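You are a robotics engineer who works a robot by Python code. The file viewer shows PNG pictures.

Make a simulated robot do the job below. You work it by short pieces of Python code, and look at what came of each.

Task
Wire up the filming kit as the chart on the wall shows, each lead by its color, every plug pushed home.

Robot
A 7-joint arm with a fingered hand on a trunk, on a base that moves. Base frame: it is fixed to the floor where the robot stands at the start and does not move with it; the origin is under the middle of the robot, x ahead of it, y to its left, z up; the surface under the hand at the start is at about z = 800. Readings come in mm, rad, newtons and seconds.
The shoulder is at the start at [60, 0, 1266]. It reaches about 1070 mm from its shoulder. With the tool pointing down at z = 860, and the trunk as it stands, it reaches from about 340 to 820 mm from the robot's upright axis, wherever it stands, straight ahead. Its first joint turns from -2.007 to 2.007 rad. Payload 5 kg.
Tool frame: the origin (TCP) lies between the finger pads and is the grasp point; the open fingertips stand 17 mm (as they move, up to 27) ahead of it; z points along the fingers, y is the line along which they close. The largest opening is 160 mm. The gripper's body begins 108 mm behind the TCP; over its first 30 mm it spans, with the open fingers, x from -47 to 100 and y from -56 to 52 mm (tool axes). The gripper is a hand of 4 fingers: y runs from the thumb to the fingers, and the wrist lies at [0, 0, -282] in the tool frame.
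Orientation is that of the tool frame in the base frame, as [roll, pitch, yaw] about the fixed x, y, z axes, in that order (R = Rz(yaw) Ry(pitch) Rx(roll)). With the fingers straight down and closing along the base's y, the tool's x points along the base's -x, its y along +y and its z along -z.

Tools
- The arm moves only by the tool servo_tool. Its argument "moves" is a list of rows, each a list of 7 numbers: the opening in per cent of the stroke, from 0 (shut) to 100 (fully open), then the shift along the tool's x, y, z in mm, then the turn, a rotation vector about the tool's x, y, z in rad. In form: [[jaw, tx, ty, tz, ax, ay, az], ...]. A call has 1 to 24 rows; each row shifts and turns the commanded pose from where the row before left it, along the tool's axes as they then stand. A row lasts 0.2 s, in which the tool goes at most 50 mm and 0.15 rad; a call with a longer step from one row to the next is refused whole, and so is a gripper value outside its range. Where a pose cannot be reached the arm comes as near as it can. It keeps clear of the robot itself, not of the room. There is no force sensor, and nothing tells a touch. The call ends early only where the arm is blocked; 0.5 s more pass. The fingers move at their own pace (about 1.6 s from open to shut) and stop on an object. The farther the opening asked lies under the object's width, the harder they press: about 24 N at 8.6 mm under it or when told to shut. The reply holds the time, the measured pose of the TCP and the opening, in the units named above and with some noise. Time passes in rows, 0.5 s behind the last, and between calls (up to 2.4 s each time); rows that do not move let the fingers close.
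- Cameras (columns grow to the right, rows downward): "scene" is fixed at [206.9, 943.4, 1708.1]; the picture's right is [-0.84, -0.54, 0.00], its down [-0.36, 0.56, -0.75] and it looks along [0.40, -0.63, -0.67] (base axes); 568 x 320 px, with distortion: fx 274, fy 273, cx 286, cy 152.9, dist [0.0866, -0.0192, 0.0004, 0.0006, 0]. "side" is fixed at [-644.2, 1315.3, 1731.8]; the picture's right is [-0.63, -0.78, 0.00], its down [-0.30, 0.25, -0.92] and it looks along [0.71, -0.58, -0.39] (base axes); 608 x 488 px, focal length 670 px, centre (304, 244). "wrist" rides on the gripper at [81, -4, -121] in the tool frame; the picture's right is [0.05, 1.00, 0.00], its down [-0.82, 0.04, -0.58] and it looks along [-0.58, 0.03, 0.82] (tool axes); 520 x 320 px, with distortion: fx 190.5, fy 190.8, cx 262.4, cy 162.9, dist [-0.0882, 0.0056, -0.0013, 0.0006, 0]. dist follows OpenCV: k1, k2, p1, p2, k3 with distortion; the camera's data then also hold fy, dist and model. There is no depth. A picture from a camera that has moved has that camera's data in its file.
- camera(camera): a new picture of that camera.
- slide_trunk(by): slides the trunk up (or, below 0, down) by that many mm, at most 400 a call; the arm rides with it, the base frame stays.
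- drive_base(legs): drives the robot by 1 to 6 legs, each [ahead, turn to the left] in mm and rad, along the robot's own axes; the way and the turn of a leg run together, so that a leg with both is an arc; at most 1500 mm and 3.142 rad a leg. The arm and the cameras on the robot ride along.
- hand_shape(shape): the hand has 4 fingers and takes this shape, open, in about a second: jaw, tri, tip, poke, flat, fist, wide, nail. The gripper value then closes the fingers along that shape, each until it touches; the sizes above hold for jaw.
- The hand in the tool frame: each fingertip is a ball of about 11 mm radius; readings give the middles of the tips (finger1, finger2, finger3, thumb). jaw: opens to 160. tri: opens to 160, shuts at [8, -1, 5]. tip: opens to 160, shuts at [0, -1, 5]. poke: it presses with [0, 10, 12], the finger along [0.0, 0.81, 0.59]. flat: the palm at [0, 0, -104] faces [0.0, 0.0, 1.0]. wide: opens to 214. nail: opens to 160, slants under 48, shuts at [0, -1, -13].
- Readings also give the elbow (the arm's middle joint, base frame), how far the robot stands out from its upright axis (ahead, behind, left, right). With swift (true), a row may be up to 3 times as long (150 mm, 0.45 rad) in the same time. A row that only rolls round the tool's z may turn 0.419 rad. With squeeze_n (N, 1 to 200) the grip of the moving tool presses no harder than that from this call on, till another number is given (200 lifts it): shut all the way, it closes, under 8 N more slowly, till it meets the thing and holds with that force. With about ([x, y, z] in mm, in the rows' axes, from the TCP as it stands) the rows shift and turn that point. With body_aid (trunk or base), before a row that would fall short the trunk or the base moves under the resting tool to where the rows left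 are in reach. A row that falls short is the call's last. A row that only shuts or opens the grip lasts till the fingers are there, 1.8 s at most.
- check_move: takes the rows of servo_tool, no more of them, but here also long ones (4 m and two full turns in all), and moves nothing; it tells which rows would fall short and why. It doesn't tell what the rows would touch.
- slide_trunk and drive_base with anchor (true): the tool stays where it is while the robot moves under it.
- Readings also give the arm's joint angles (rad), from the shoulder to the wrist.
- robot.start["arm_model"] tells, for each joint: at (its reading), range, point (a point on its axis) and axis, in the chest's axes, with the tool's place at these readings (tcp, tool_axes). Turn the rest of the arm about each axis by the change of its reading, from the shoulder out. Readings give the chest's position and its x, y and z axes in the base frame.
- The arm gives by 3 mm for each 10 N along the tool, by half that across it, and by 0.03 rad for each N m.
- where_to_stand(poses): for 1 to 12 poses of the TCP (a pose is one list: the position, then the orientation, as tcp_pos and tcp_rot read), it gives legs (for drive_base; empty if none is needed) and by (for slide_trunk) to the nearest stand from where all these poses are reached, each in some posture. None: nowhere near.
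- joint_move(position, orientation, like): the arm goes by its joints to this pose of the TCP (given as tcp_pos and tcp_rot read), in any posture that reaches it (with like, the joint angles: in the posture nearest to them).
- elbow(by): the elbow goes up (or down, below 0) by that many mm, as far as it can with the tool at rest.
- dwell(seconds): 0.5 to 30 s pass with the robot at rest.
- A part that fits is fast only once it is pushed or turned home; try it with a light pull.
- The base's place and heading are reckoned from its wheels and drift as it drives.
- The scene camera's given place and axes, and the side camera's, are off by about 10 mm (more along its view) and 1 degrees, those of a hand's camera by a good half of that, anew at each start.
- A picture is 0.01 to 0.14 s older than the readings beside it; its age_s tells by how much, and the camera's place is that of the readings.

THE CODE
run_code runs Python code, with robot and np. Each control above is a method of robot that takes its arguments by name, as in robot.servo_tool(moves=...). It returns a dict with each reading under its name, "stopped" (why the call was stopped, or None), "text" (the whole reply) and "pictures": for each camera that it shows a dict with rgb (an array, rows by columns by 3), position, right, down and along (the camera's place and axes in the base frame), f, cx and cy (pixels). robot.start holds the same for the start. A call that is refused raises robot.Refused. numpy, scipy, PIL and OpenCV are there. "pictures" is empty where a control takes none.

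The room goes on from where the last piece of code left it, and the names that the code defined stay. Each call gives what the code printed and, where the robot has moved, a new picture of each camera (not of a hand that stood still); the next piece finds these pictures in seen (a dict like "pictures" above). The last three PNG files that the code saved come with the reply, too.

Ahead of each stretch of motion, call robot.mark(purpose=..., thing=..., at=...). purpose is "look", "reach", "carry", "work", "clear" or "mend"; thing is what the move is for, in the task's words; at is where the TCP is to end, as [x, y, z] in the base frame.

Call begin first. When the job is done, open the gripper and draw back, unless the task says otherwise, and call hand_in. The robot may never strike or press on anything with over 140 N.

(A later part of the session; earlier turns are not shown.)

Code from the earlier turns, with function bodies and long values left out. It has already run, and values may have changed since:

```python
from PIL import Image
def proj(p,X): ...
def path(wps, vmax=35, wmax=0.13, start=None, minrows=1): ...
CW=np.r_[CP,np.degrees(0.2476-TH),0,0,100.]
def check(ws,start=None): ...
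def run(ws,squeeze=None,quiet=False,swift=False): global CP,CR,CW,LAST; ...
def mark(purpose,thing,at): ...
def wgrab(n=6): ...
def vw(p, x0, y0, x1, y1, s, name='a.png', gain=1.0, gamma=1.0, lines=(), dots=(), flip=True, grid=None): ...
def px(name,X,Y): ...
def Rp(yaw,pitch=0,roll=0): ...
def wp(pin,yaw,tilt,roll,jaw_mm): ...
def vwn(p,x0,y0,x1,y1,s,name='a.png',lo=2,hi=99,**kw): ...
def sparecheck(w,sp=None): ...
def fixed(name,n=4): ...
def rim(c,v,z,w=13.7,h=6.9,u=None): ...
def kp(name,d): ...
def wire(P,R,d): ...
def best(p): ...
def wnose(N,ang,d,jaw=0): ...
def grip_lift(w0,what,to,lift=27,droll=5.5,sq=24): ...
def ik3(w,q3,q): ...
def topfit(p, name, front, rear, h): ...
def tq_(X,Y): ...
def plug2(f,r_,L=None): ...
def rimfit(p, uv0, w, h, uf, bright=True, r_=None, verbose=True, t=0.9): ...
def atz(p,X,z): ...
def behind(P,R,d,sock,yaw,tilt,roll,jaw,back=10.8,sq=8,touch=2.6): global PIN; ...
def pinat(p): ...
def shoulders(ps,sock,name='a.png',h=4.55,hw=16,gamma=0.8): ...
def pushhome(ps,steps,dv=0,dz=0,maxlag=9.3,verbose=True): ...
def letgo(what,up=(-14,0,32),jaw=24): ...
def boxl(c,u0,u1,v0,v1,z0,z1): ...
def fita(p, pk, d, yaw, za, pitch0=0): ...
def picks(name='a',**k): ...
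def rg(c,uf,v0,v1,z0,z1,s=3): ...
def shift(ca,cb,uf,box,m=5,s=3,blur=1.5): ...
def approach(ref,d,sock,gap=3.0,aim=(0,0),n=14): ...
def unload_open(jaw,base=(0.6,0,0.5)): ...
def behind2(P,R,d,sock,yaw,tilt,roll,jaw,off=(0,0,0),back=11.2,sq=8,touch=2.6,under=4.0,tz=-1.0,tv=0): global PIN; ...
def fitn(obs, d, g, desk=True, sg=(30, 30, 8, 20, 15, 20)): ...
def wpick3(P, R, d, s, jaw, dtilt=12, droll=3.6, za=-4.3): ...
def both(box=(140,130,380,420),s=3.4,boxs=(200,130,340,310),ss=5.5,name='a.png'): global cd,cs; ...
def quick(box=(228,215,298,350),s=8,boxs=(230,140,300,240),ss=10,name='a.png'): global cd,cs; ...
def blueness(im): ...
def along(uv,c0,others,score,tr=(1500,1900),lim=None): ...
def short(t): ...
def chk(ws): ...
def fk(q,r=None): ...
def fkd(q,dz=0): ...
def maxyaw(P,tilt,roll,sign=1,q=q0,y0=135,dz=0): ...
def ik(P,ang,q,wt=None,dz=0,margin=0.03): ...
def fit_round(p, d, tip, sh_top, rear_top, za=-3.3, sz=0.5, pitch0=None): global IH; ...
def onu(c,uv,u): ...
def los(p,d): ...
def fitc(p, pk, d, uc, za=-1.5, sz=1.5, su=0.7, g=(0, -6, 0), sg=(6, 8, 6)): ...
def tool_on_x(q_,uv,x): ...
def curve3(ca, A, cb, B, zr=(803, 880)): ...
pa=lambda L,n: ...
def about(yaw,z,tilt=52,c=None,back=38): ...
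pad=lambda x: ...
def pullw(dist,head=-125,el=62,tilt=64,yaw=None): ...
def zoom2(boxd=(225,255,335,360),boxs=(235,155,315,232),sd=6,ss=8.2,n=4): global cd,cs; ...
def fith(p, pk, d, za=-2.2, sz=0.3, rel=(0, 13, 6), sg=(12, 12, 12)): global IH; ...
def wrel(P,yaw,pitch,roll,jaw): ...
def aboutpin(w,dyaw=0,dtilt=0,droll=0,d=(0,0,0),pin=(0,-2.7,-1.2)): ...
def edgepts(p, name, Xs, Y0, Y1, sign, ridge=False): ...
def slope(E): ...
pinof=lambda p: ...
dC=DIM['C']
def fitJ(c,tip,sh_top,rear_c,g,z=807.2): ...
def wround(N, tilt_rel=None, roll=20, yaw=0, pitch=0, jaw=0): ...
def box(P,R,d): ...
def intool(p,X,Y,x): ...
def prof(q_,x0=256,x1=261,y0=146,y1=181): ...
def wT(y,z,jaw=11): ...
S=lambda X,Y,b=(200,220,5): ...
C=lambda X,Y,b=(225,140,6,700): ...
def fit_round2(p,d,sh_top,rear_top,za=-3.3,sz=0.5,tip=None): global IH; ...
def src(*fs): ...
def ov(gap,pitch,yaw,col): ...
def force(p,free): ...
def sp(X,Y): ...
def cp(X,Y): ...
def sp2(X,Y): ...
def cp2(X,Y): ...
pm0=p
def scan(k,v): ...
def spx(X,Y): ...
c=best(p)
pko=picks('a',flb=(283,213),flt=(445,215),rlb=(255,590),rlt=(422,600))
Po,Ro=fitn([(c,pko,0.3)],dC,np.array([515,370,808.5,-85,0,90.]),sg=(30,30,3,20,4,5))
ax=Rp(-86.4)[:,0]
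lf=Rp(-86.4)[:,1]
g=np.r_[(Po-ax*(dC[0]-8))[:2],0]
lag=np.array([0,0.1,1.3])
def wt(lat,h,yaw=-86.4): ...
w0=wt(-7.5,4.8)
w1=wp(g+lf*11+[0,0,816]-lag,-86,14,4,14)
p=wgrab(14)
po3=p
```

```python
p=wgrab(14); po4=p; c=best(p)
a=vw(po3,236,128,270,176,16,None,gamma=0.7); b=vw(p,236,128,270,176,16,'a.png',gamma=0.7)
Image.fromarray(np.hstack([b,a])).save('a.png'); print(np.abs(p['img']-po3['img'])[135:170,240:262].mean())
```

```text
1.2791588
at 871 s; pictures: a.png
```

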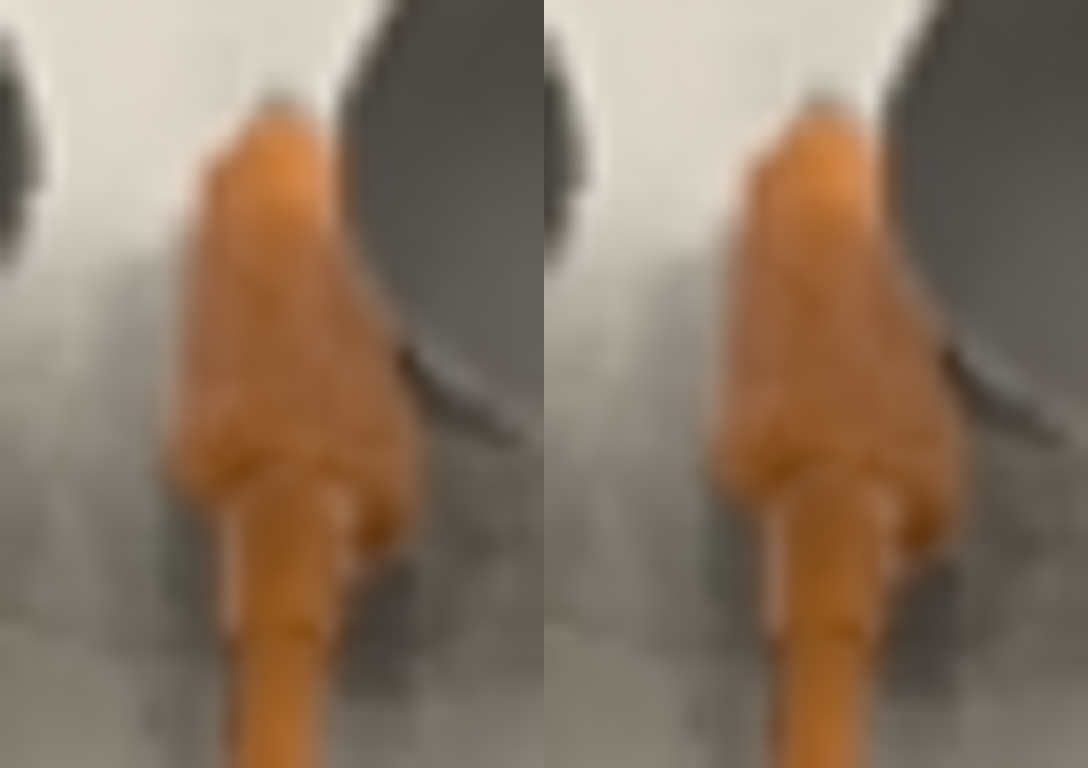

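```python
pko=picks('a',flt=(280,105),flb=(205,168),rlb=(168,465),rrt=(425,490),rrb=(365,568))
Po,Ro=fitn([(c,pko,0.3)],dC,np.array([521,372,808.5,-86,0,45.]),sg=(30,30,3,20,5,25))
vw(p,236,128,270,176,18,'a.png',gamma=0.7,lines=[(proj(c,Po+np.array([kp(k,dC) for k in ks])@Ro.T),(0,255,0)) for ks in (['flb','flt','rlt','rlb','flb'],['rlb','rrb','rrt','rlt'],['flt','frt','rrt'])]);
cd=fixed('side',8); q=proj(cd,Po); vw(cd,q[0]-50,q[1]-25,q[0]+25,q[1]+30,13,'b.png',flip=False,gamma=0.8);
```

```text
shoulder [518.3 369.3 808.3] ang [-89.2  -3.2  33.6] rear [518.  394.1 809.7] cost 6.2
at 871 s; pictures: a.png, b.png
```

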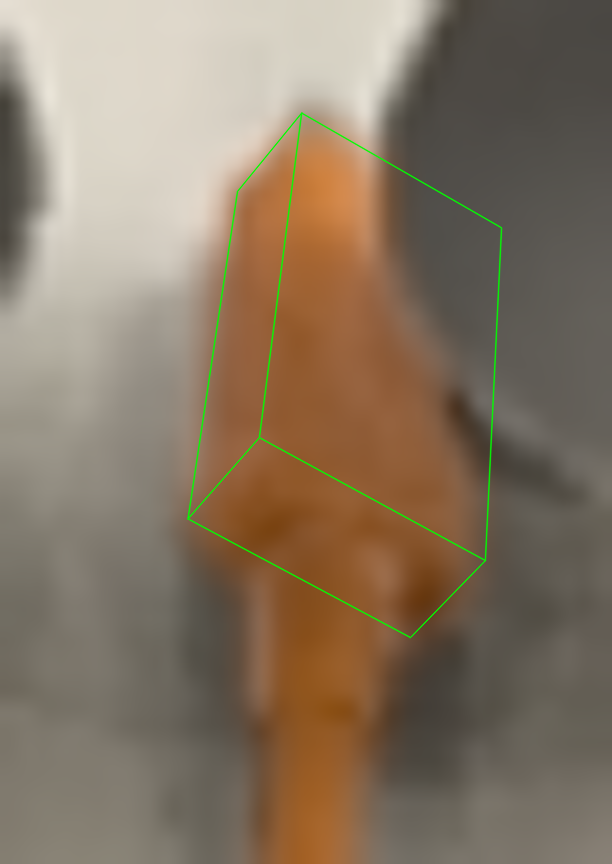

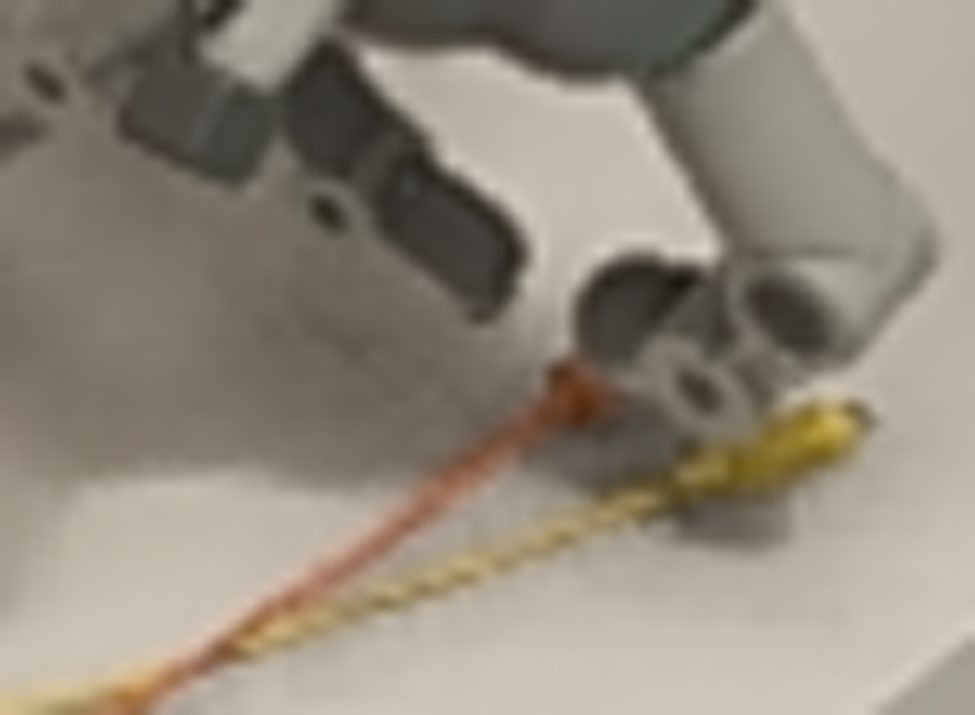

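```python
cd=fixed('side',10); cs=fixed('scene',10)
vw(cd,150,340,325,425,7,'a.png',flip=False,gamma=0.8);
vw(cs,200,235,325,320,9,'b.png',flip=False,gamma=0.8);
```

```text
at 871 s; pictures: a.png, b.png
```

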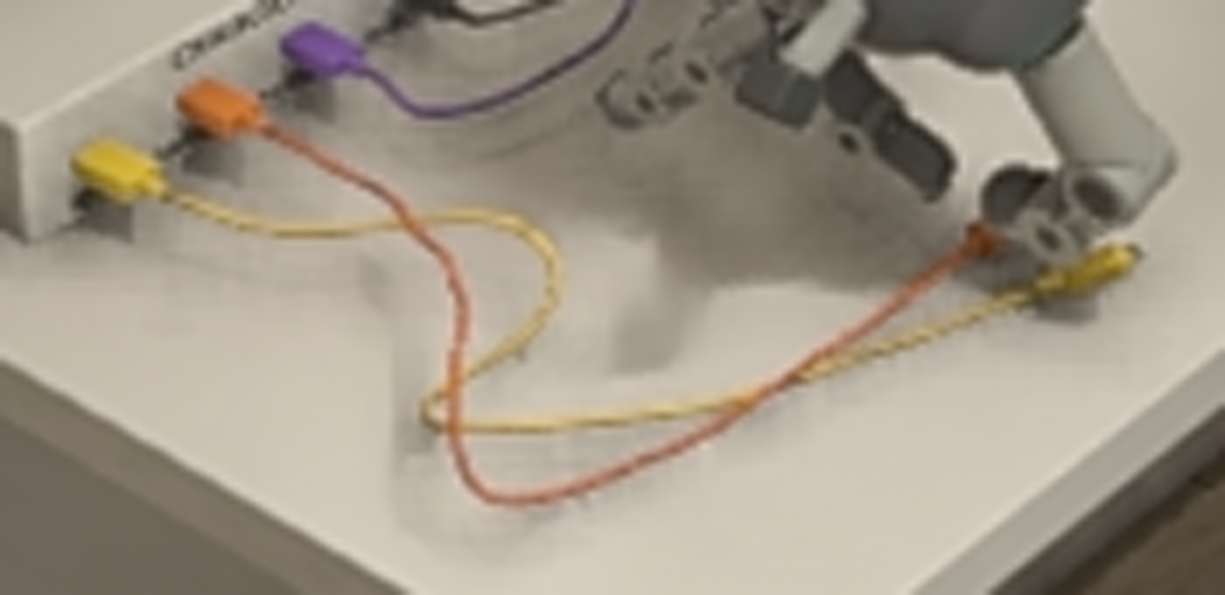

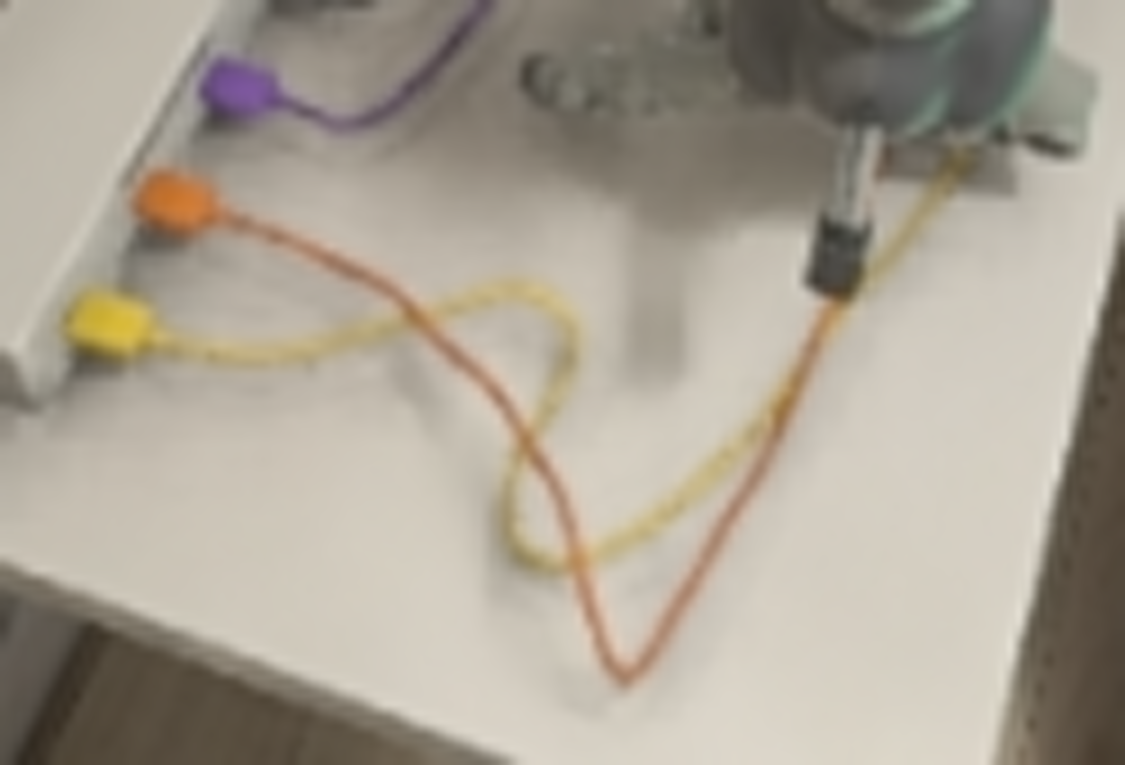

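```python
So=[(262,122),(320,160),(385,192),(420,230),(450,265),(463,310),(458,370),(455,440),(470,485),(510,500),(570,490),(650,462),(740,415),(830,355),(910,295),(965,250)]
Co=[(222,213),(290,240),(380,282),(430,330),(490,385),(530,445),(565,505),(585,590),(605,655),(625,682),(650,660),(690,590),(740,510),(780,420),(830,310),(870,200)]
OR=curve3(cd,[px('a',*q) for q in So],cs,[px('b',*q) for q in Co],zr=(803,870)); print(OR.round(0))
Sy=[(165,195),(230,222),(310,232),(400,222),(480,215),(535,235),(558,280),(530,340),(470,378),(428,410),(450,428),(560,425),(700,408),(830,368),(950,325),(1040,285)]
Cy=[(155,338),(240,355),(330,345),(430,310),(510,285),(560,305),(577,345),(550,410),(515,480),(510,530),(545,568),(600,555),(680,495),(780,410),(870,290),(960,165)]
YE=curve3(cd,[px('a',*q) for q in Sy],cs,[px('b',*q) for q in Cy],zr=(803,870)); print(YE.round(0))
```

```text
[[737. 517. 830.   0.]
 [708. 517. 826.   0.]
 [667. 526. 836.   0.]
 [636. 541. 842.   0.]
 [597. 565. 858.   0.]
 [574. 582. 861.   0.]
 [564. 596. 850.   0.]
 [547. 614. 842.   0.]
 [542. 614. 828.   0.]
 [538. 601. 816.   0.]
 [535. 578. 808.   0.]
 [528. 548. 804.   0.]
 [524. 511. 803.   0.]
 [518. 472. 807.   0.]
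 [516. 434. 810.   0.]
 [504. 420. 826.   5.]]
[[737. 562. 824.   0.]
 [710. 558. 822.   0.]
 [683. 546. 824.   0.]
 [656. 531. 831.   0.]
 [633. 516. 836.   0.]
 [613. 511. 834.   0.]
 [612. 502. 811.   0.]
 [602. 526. 805.   0.]
 [605. 552. 804.   0.]
 [595. 580. 812.   0.]
 [580. 585. 815.   0.]
 [555. 561. 814.   0.]
 [531. 521. 808.   0.]
 [513. 478. 807.   0.]
 [499. 434. 806.   0.]
 [487. 401. 809.   0.]]
at 871 s; pictures: none, as the robot has not moved
```

```python
LAST=robot.dwell(seconds=1.0)
p=wgrab(14); po5=p; c=best(p)
a=vw(po3,236,128,270,176,16,None,gamma=0.7); b=vw(p,236,128,270,176,16,'a.png',gamma=0.7)
Image.fromarray(np.hstack([b,a])).save('a.png'); print(np.abs(p['img']-po3['img'])[135:170,240:262].mean())
```

```text
3.5788805
at 872 s; pictures: scene, wrist, side, a.png
```

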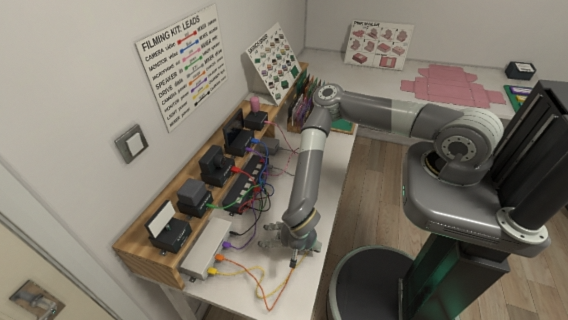

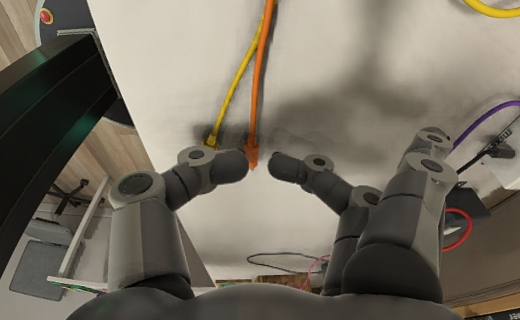

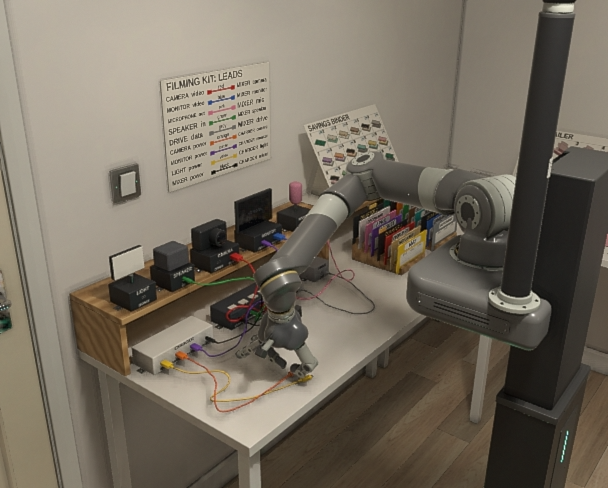

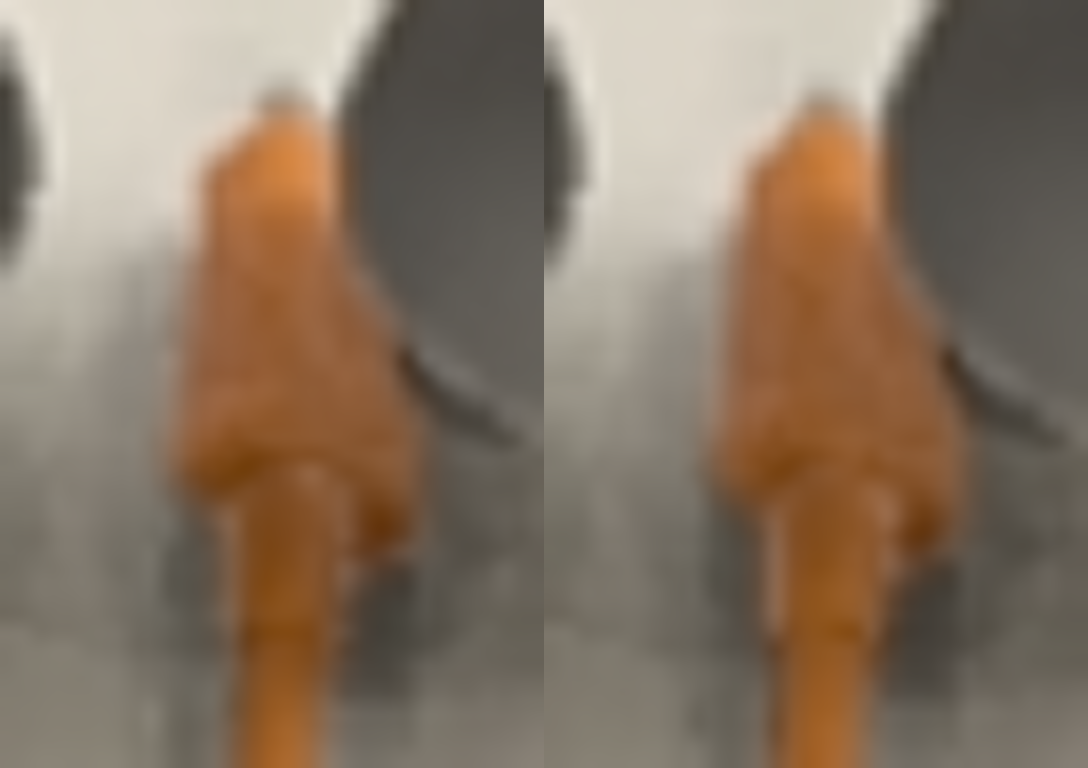

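```python
PIN=np.array([0,-1.3,-5.]); lag=np.array([0.1,-0.3,1.3])
w1=wp(np.array([517.6,413,809.5])-lag,-89,10,3,12); w2=w1.copy(); w2[6]=0
mark('reach','orange lead',w1)
run(path([w1+[1,-4,9,0,1,0,0],w1],vmax=14)+[w2],squeeze=8,quiet=True)
w3=w2+[0,-8,20,0,0,1,0]; w4=wp([518,300,836],-98,10,4,0)
mark('carry','orange lead',w4)
run(path([w3,w4],vmax=24),quiet=True)
p=wgrab(10); print(p['tips'])
vw(p,228,140,292,220,11,'a.png',gamma=0.7);
cd=fixed('side',4); vw(cd,150,310,345,425,6,'b.png',flip=False,gamma=0.8);
```

```text
[[ 30.3  94.9   4.8]
 [  0.    7.7 -11.5]
 [-29.9  94.5   5.1]
 [  0.3 -11.3 -14.9]]
at 876 s; pictures: scene, wrist, side, a.png, b.png
```

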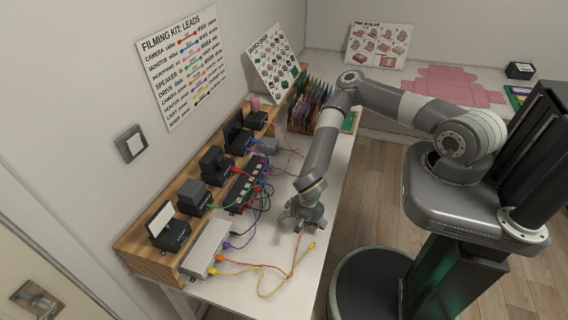

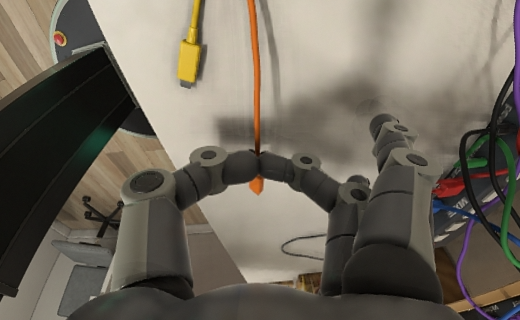

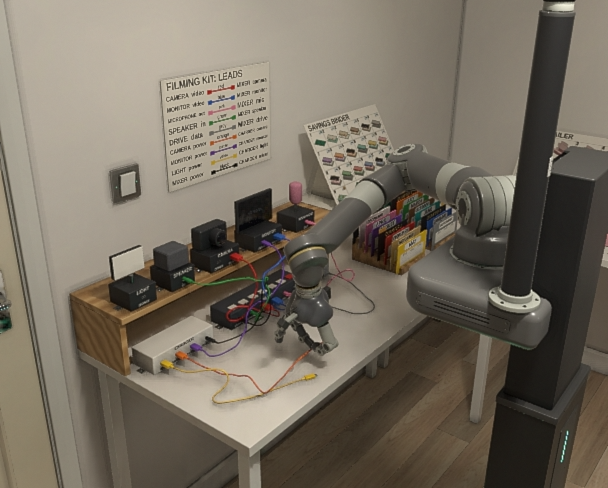

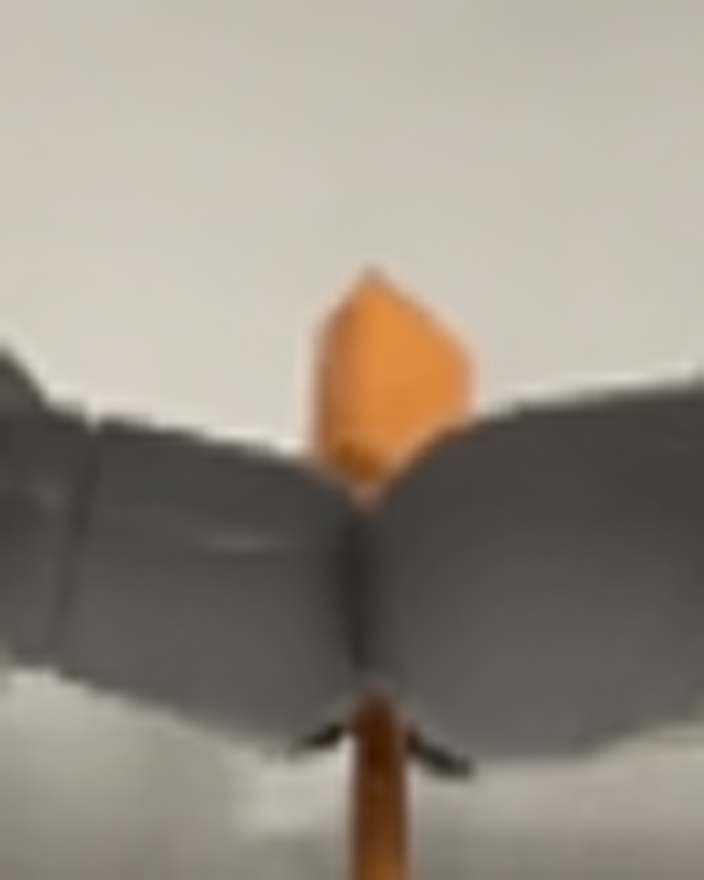

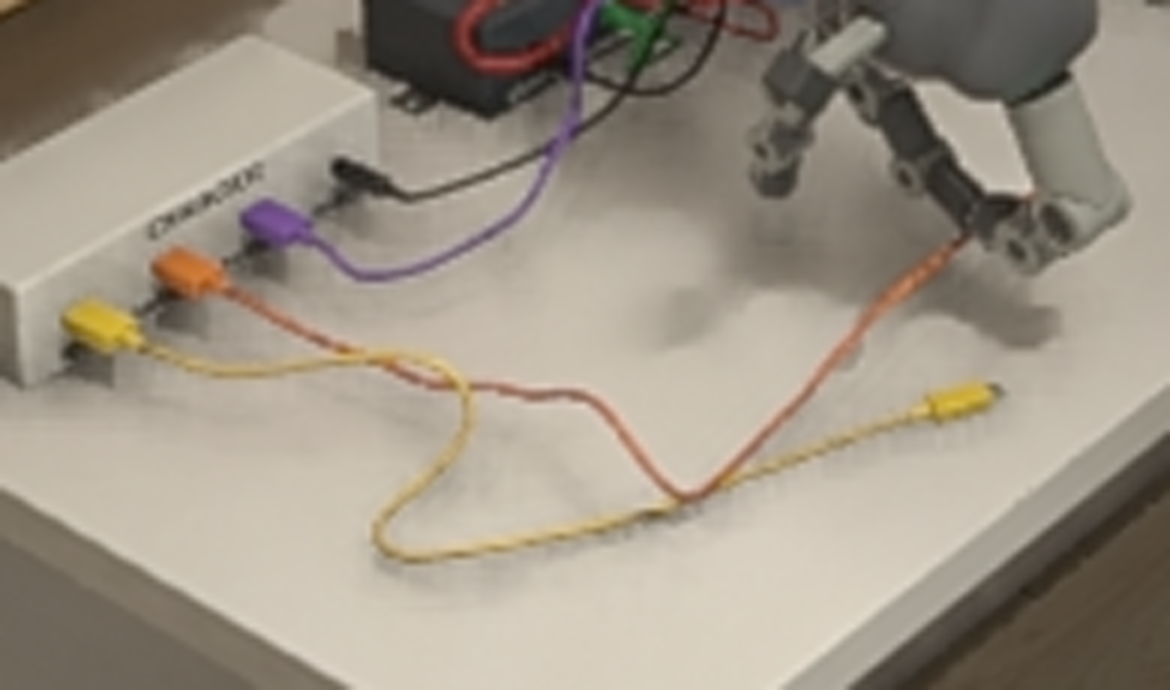

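```python
w5=wp([518,296,822],-98,8,5,0); w6=w5.copy(); w6[6]=14/1.6
print(sparecheck(w5))
run(path([w5],vmax=10)+[w6],squeeze=200,quiet=True)
w7=wp([515,276,828],-98,14,5,14)
mark('reach','orange plug',w7+[0,-8,-20,0,0,0,0])
run(path([w7],vmax=14),quiet=True)
p=wgrab(12); po6=p; print(p['tips'])
vw(p,222,118,292,190,13,'a.png',gamma=0.7);
cd=fixed('side',4); vw(cd,150,310,345,425,6,'b.png',flip=False,gamma=0.8);
```

```text
[array([608.7, 251.9, 824.5]), array([618.1, 310.9, 816.5])]
[[ 29.7 119.1  -9. ]
 [  0.3  18.  -10.2]
 [-30.4 123.8 -15.2]
 [ -0.3 -20.  -13.7]]
at 878 s; pictures: scene, wrist, side, a.png, b.png
```

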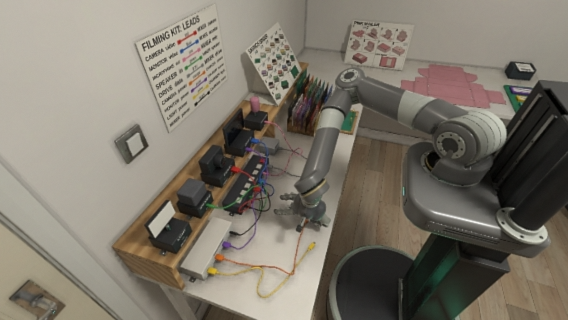

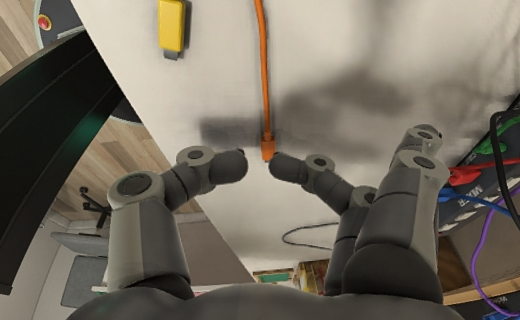

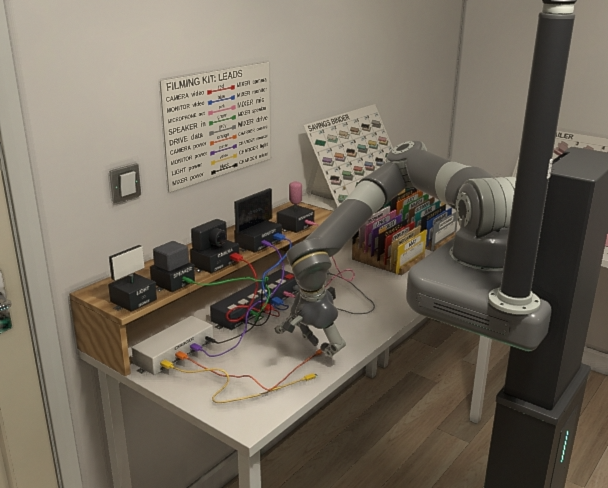

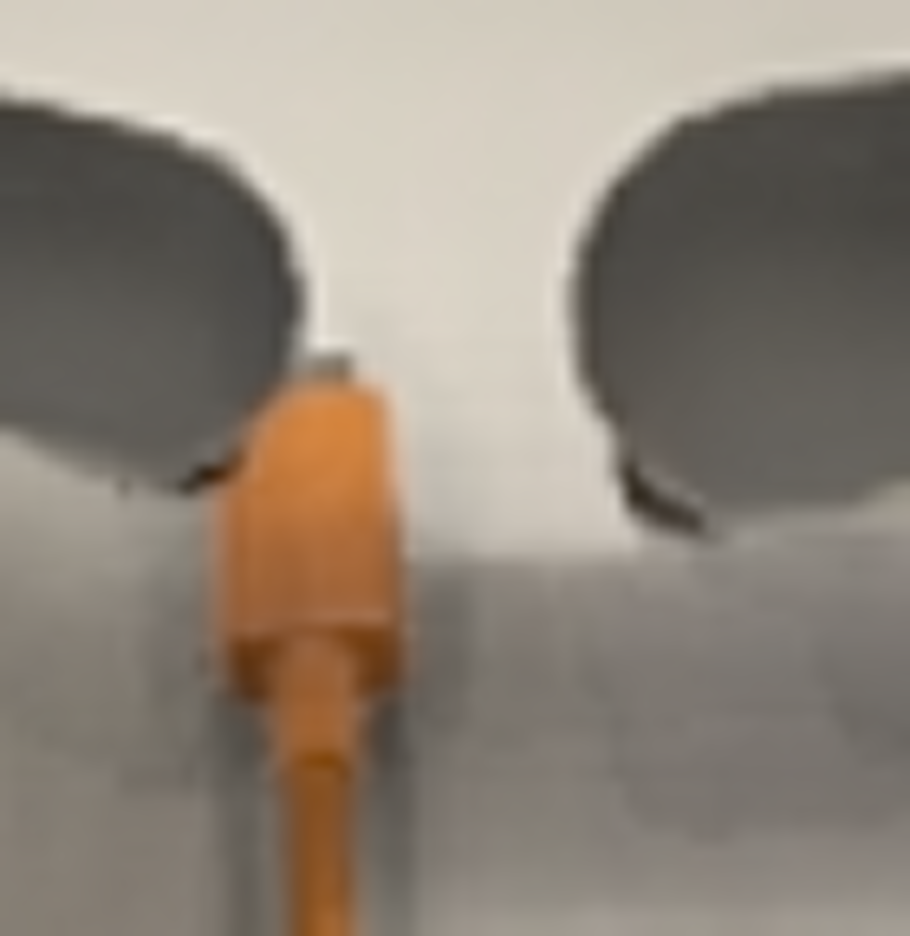

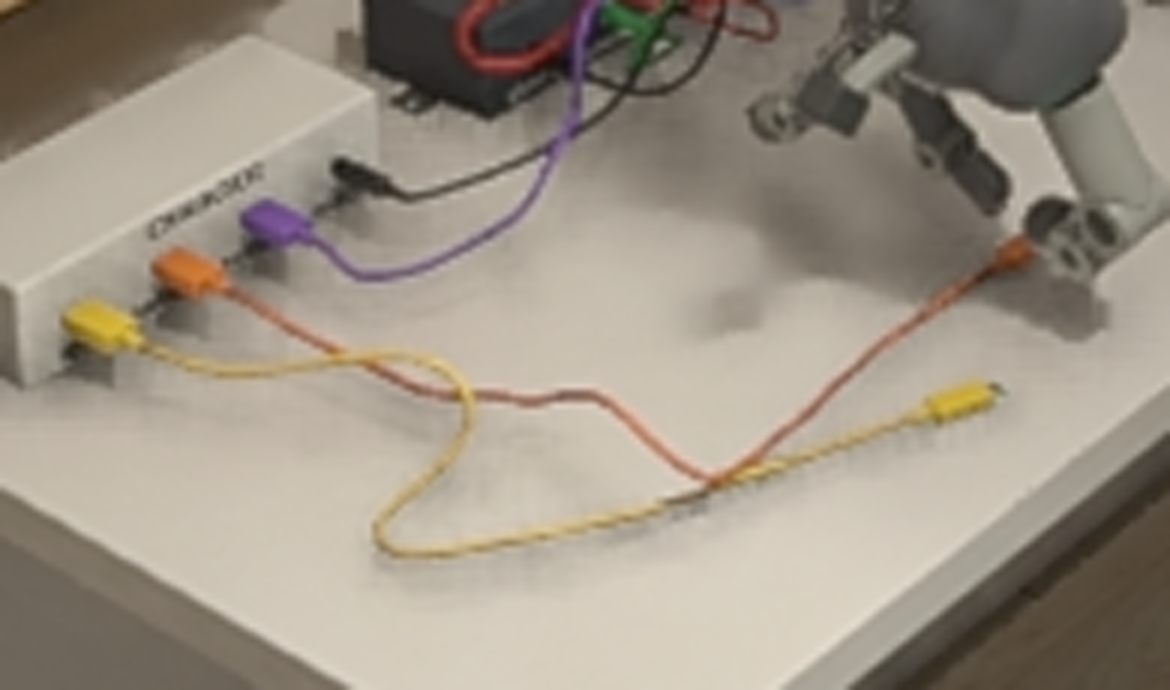

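```python
c=best(p)
pko=picks('a',frt=(384,386),rlt=(222,628),rrt=(402,618),rlb=(232,700),rrb=(400,692),nct=(315,354))
Po,Ro=fitn([(c,pko,0.3)],dC,np.array([520,252,805.5,-96,0,0.]),sg=(30,30,3,20,5,8))
vw(p,252,122,286,170,16,'a.png',gamma=0.7,lines=[(proj(c,l),(0,255,0)) for l in wire(Po,Ro,dC)]);
cd=fixed('side',8); cs=fixed('scene',8)
vw(cd,165,240,295,345,8,'b.png',flip=False,gamma=0.65);
vw(cs,190,150,290,235,10,'c.png',flip=False,gamma=0.65); print(p['TP']-p['CP'])
```

```text
shoulder [523.8 252.  805.6] ang [-92.9  -3.7   0.9] rear [525.1 276.7 807.2] cost 4.6
[ 0.596 -0.443  0.81 ]
at 878 s; pictures: a.png, b.png, c.png
```

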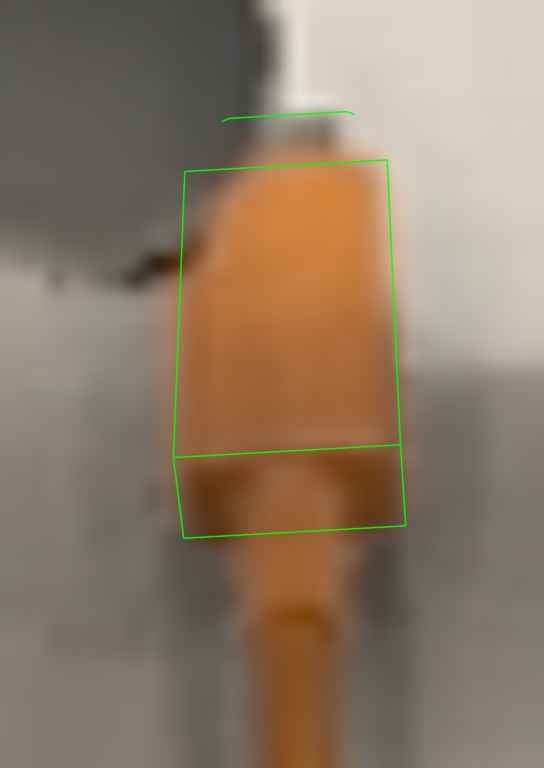

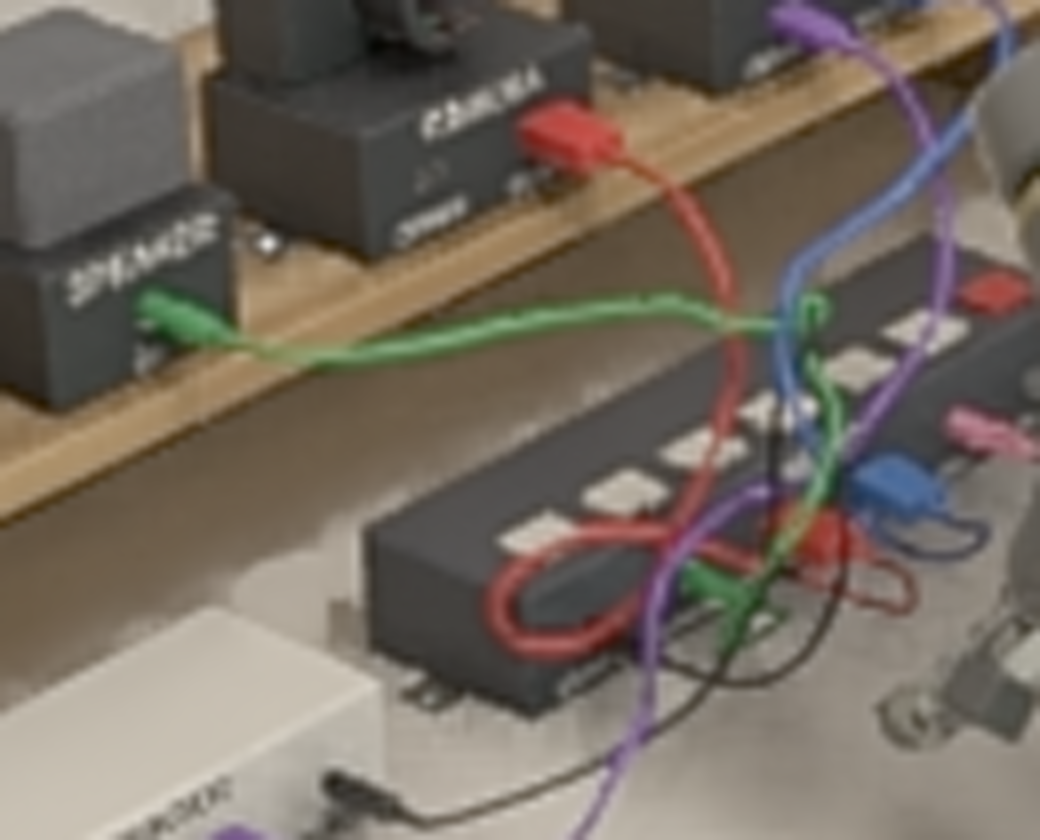

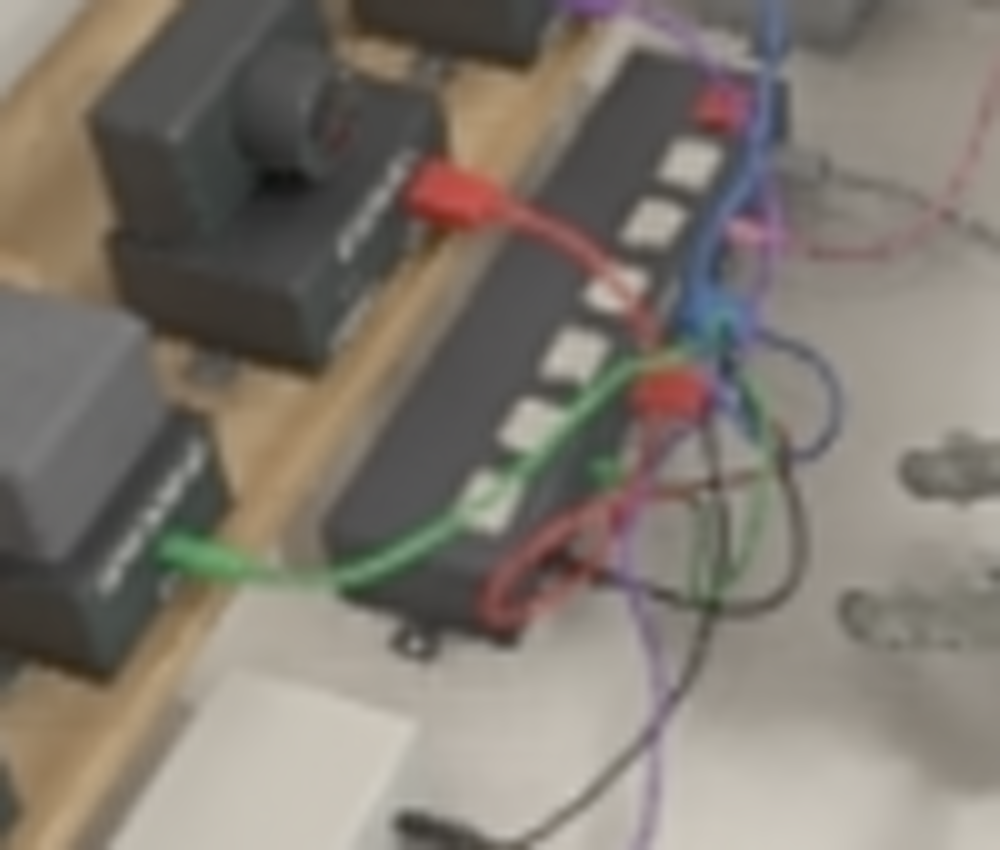

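```python
Sg=[(238,340),(300,358),(380,352),(480,328),(580,308),(660,298),(720,322),(780,325),(815,305)]
Cg=[(240,570),(330,582),(400,555),(470,505),(550,435),(620,372),(690,350),(725,325)]
GR=curve3(cd,[px('b',*q) for q in Sg],cs,[px('c',*q) for q in Cg],zr=(900,1020)); print(GR.round(0))
Sr=[(615,150),(660,175),(700,230),(728,290),(738,360),(720,440),(685,520)]
Cr=[(500,208),(560,232),(610,275),(645,320),(660,380),(650,450),(610,520)]
RE=curve3(cd,[px('b',*q) for q in Sr],cs,[px('c',*q) for q in Cr],zr=(850,1020)); print(RE.round(0))
d=dC.copy()
w0=wpick3(Po,Ro,d,6.0,14,dtilt=12,droll=4.5); w0[2]=802.9; w0[:3]-=p['TP']-p['CP']; print(w0.round(1),sparecheck(w0))
mark('reach','orange plug',w0)
run(path([w0+[0,2,11,0,2,0,0],w0],vmax=12),quiet=True)
p=wgrab(12); po7=p; c=best(p); print(p['tcp']-p['CP'],p['tips'])
vw(p,236,135,284,190,16,'a.png',gamma=0.7,lines=[(proj(c,l),(0,255,0)) for l in wire(Po,Ro,dC)]);
```

```text
[[784. 437. 986.   0.]
 [764. 430. 983.   0.]
 [748. 412. 983.   0.]
 [734. 383. 984.   0.]
 [725. 348. 981.   0.]
 [719. 317. 974.   0.]
 [716. 292. 957.   0.]
 [706. 275. 953.   0.]
 [697. 268. 960.   1.]]
[[785. 267. 989.   0.]
 [762. 269. 987.   0.]
 [712. 306. 996.   0.]
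 [729. 274. 958.   0.]
 [727. 273. 932.   0.]
 [724. 285. 909.   0.]
 [733. 293. 880.   0.]]
[526.5 270.4 802.1 -93.3   8.3   5.4   8.8] [array([646.2, 235.7, 833.1]), array([646.2, 294.3, 817.8])]
[-0.512 -1.245  2.11 ] [[ 29.7 119.1  -9. ]
 [  0.3  18.  -10.2]
 [-30.4 123.8 -15.2]
 [ -0.3 -20.  -13.7]]
at 880 s; pictures: scene, wrist, side, a.png
```

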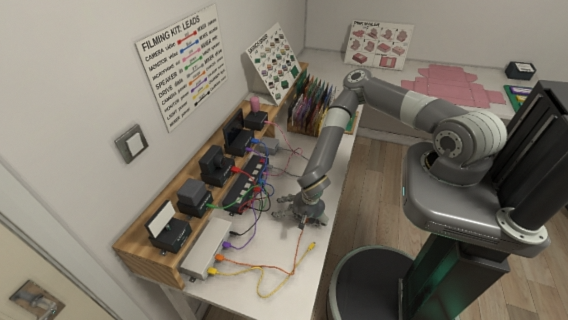

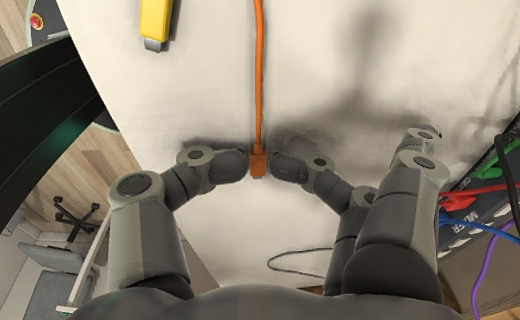

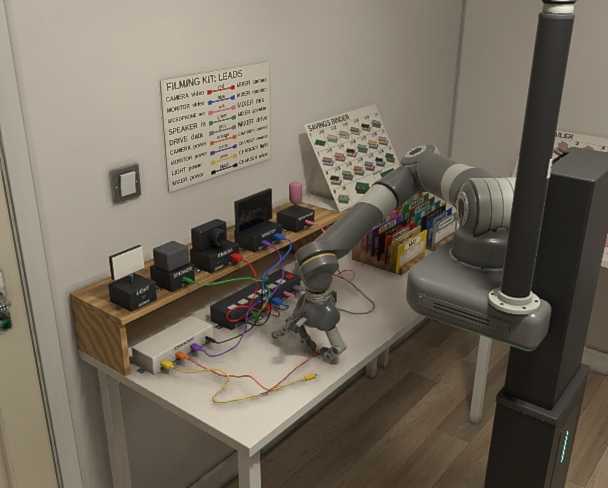

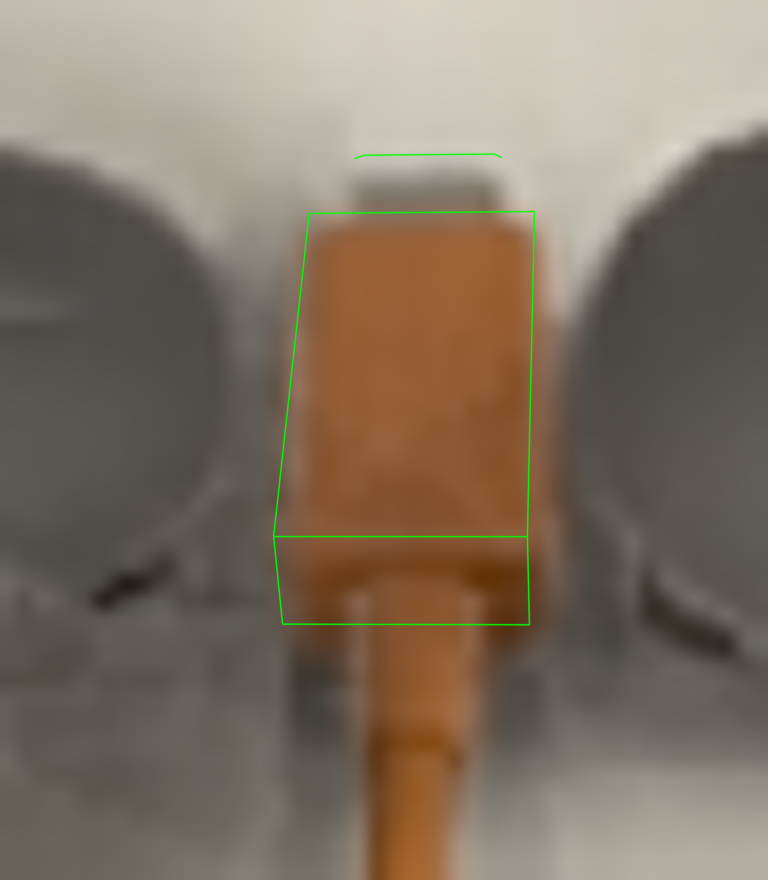

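```python
w0=CW+[-0.2,1.1,-0.4,0,0,0,0]
run([w0],quiet=True)
r=grip_lift(w0,'orange plug',[798,311,985],lift=30,droll=3,sq=10)
p=wgrab(12); print(p['tips'],r['gripper_width'])
vw(p,236,135,284,190,16,'a.png',gamma=0.7);
```

```text
t 881.5 cmd [526.3 271.5 801.7 -93.3   8.3   5.4   0. ] err [-0.3 -0.1  1.4] [-0.02 -0.04  0.11] w 5.5 q [ 0.83  1.62  1.08  2.23 -2.51  1.64  1.1 ] tips [0.5, 12.2, -12.4] [0.0, -15.6, -13.7]
t 882.8 cmd [526.3 271.5 831.7 -93.3   8.3   8.4   0. ] err [ 0.9 -1.6  2.7] [-0.07  0.02  0.02] w 3.5 q [ 0.84  1.58  1.12  2.3  -2.54  1.68  1.13] tips [0.3, 11.6, -11.6] [0.0, -15.6, -13.7]
[[ 29.7  95.5   4.2]
 [  0.3  11.6 -11.6]
 [-29.9  94.9   5.4]
 [  0.  -15.6 -13.7]] 3.5
at 883 s; pictures: scene, wrist, side, a.png
```

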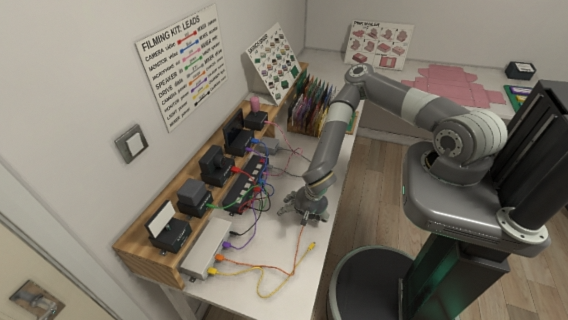

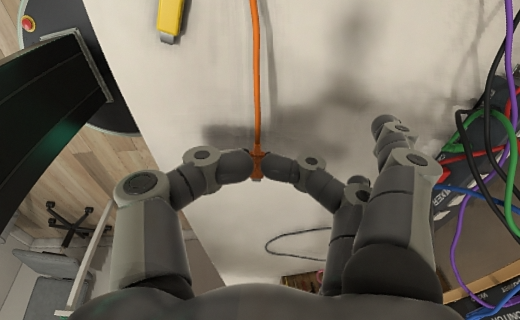

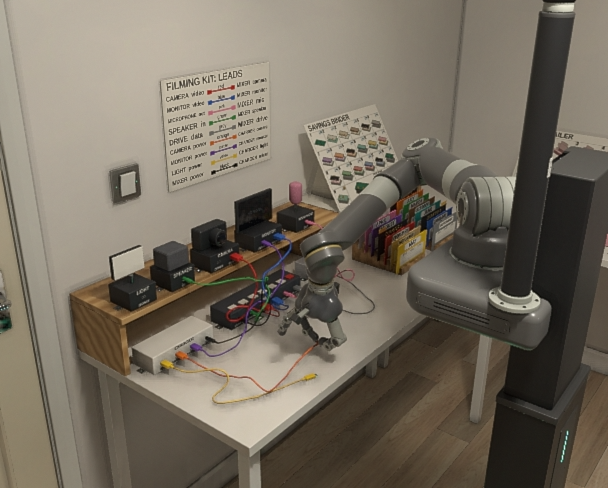

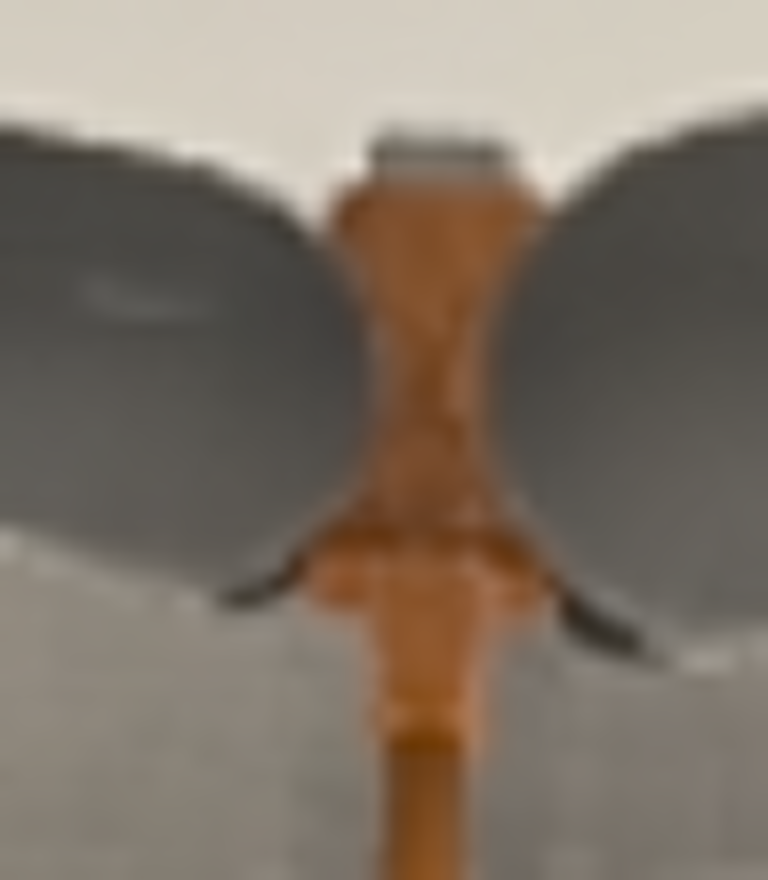

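```python
pke=picks('a',nct=(441,136),flt=(335,184),frt=(542,186),rlt=(303,535),rrt=(552,540),rlb=(308,606),rrb=(545,612))
y=fith(p,pke,d,za=-0.8,sz=0.5,rel=(0,8,4))
uv=proj(best(pm0),np.array([824.4,312,985.])); print(uv)
sock=rimfit(pm0,np.array([473,158.]),10.2,4,824.4)
Xs=np.array([824.4,312,985.])
wn=wnose(Xs+[-14,-2.0,-0.8],[10.5,-2,-1.5],d); print(wn.round(1),sparecheck(wn))
vw(pm0,450,140,500,180,14,'b.png',gamma=0.6,lines=[(rim(best(pm0),312,985,10.2,4,u=824.4),(255,0,0))]);
```

```text
shoulder [-21.42  -1.97   2.04] nose [-29.35  -1.85   3.1 ] hand ang [-0.9  7.5  1.9] cost 7.2 fat -0.21 [-0.   2.2  1.1 -1.2 -1.  -1.6 -0.7  0.9  0.8  0.8 -0.3 -0.6  0.1 -0.5]
[469.936 160.407]
socket [823.83 315.52 983.74] size [10.43  4.21] score 35.9
[781.  306.9 984.4   9.6   5.6   0.4   0. ] [array([795. , 405.5, 982.6]), array([736.3, 396.2, 978.1])]
at 883 s; pictures: b.png
```

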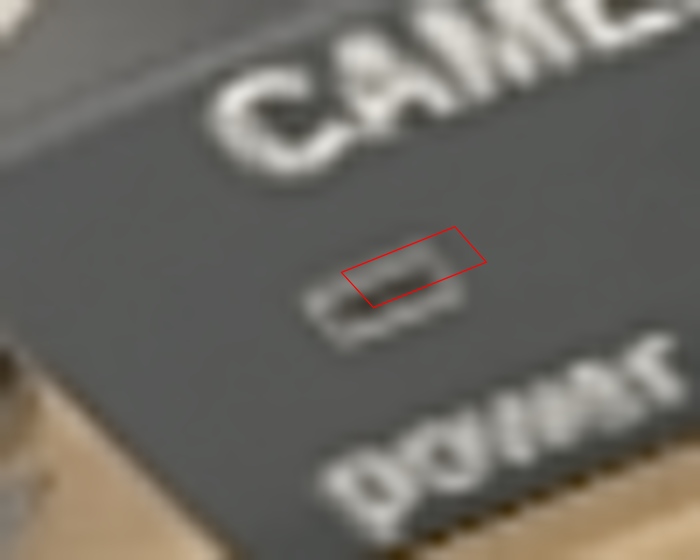

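```python
Xs=np.array([823.9,315.5,984.6])
wn=wnose(Xs+[-14,-2.2,-0.6],[10,-1,0],d); print(wn.round(1),sparecheck(wn))
ws=path([[552,285,925,-72,10,8,0],[640,302,1015,-28,9,6,0],[742,308,1016,6,7,3,0],wn+[-8,-0.5,11,0,0,0,0],wn],vmax=32,wmax=0.12); print(short(check(ws)),len(ws))
mark('carry','orange plug',wn+[17,2,0,0,0,0,0]); run(ws,quiet=True)
p=wgrab(16); ref=p; PS=[p]; c=best(p); print(p['tips'],p['TP']-p['CP'])
uv=proj(c,Xs); print(uv)
sock=rimfit(p,uv,10.2,4,824.4)
vwn(p,236,138,282,204,14,'a.png',gamma=0.7,hi=92);
quick(box=(160,235,300,385),s=6,boxs=(190,150,300,280),ss=7,name='b.png')
```

```text
[780.5 310.5 983.8   9.1   6.5   1.9   0. ] [array([795.4, 409. , 985. ]), array([736.7, 400.4, 979.4])]
ok 18
[[ 29.8  93.8   3.8]
 [  0.3  11.6 -11.6]
 [-30.   94.    4.3]
 [  0.  -15.6 -13.7]] [ 0.584 -0.507  1.403]
[255.979 189.888]
socket [823.83 315.17 985.53] size [10.71  3.88] score 6.6
at 887 s; pictures: scene, wrist, side, a.png, b.png
```

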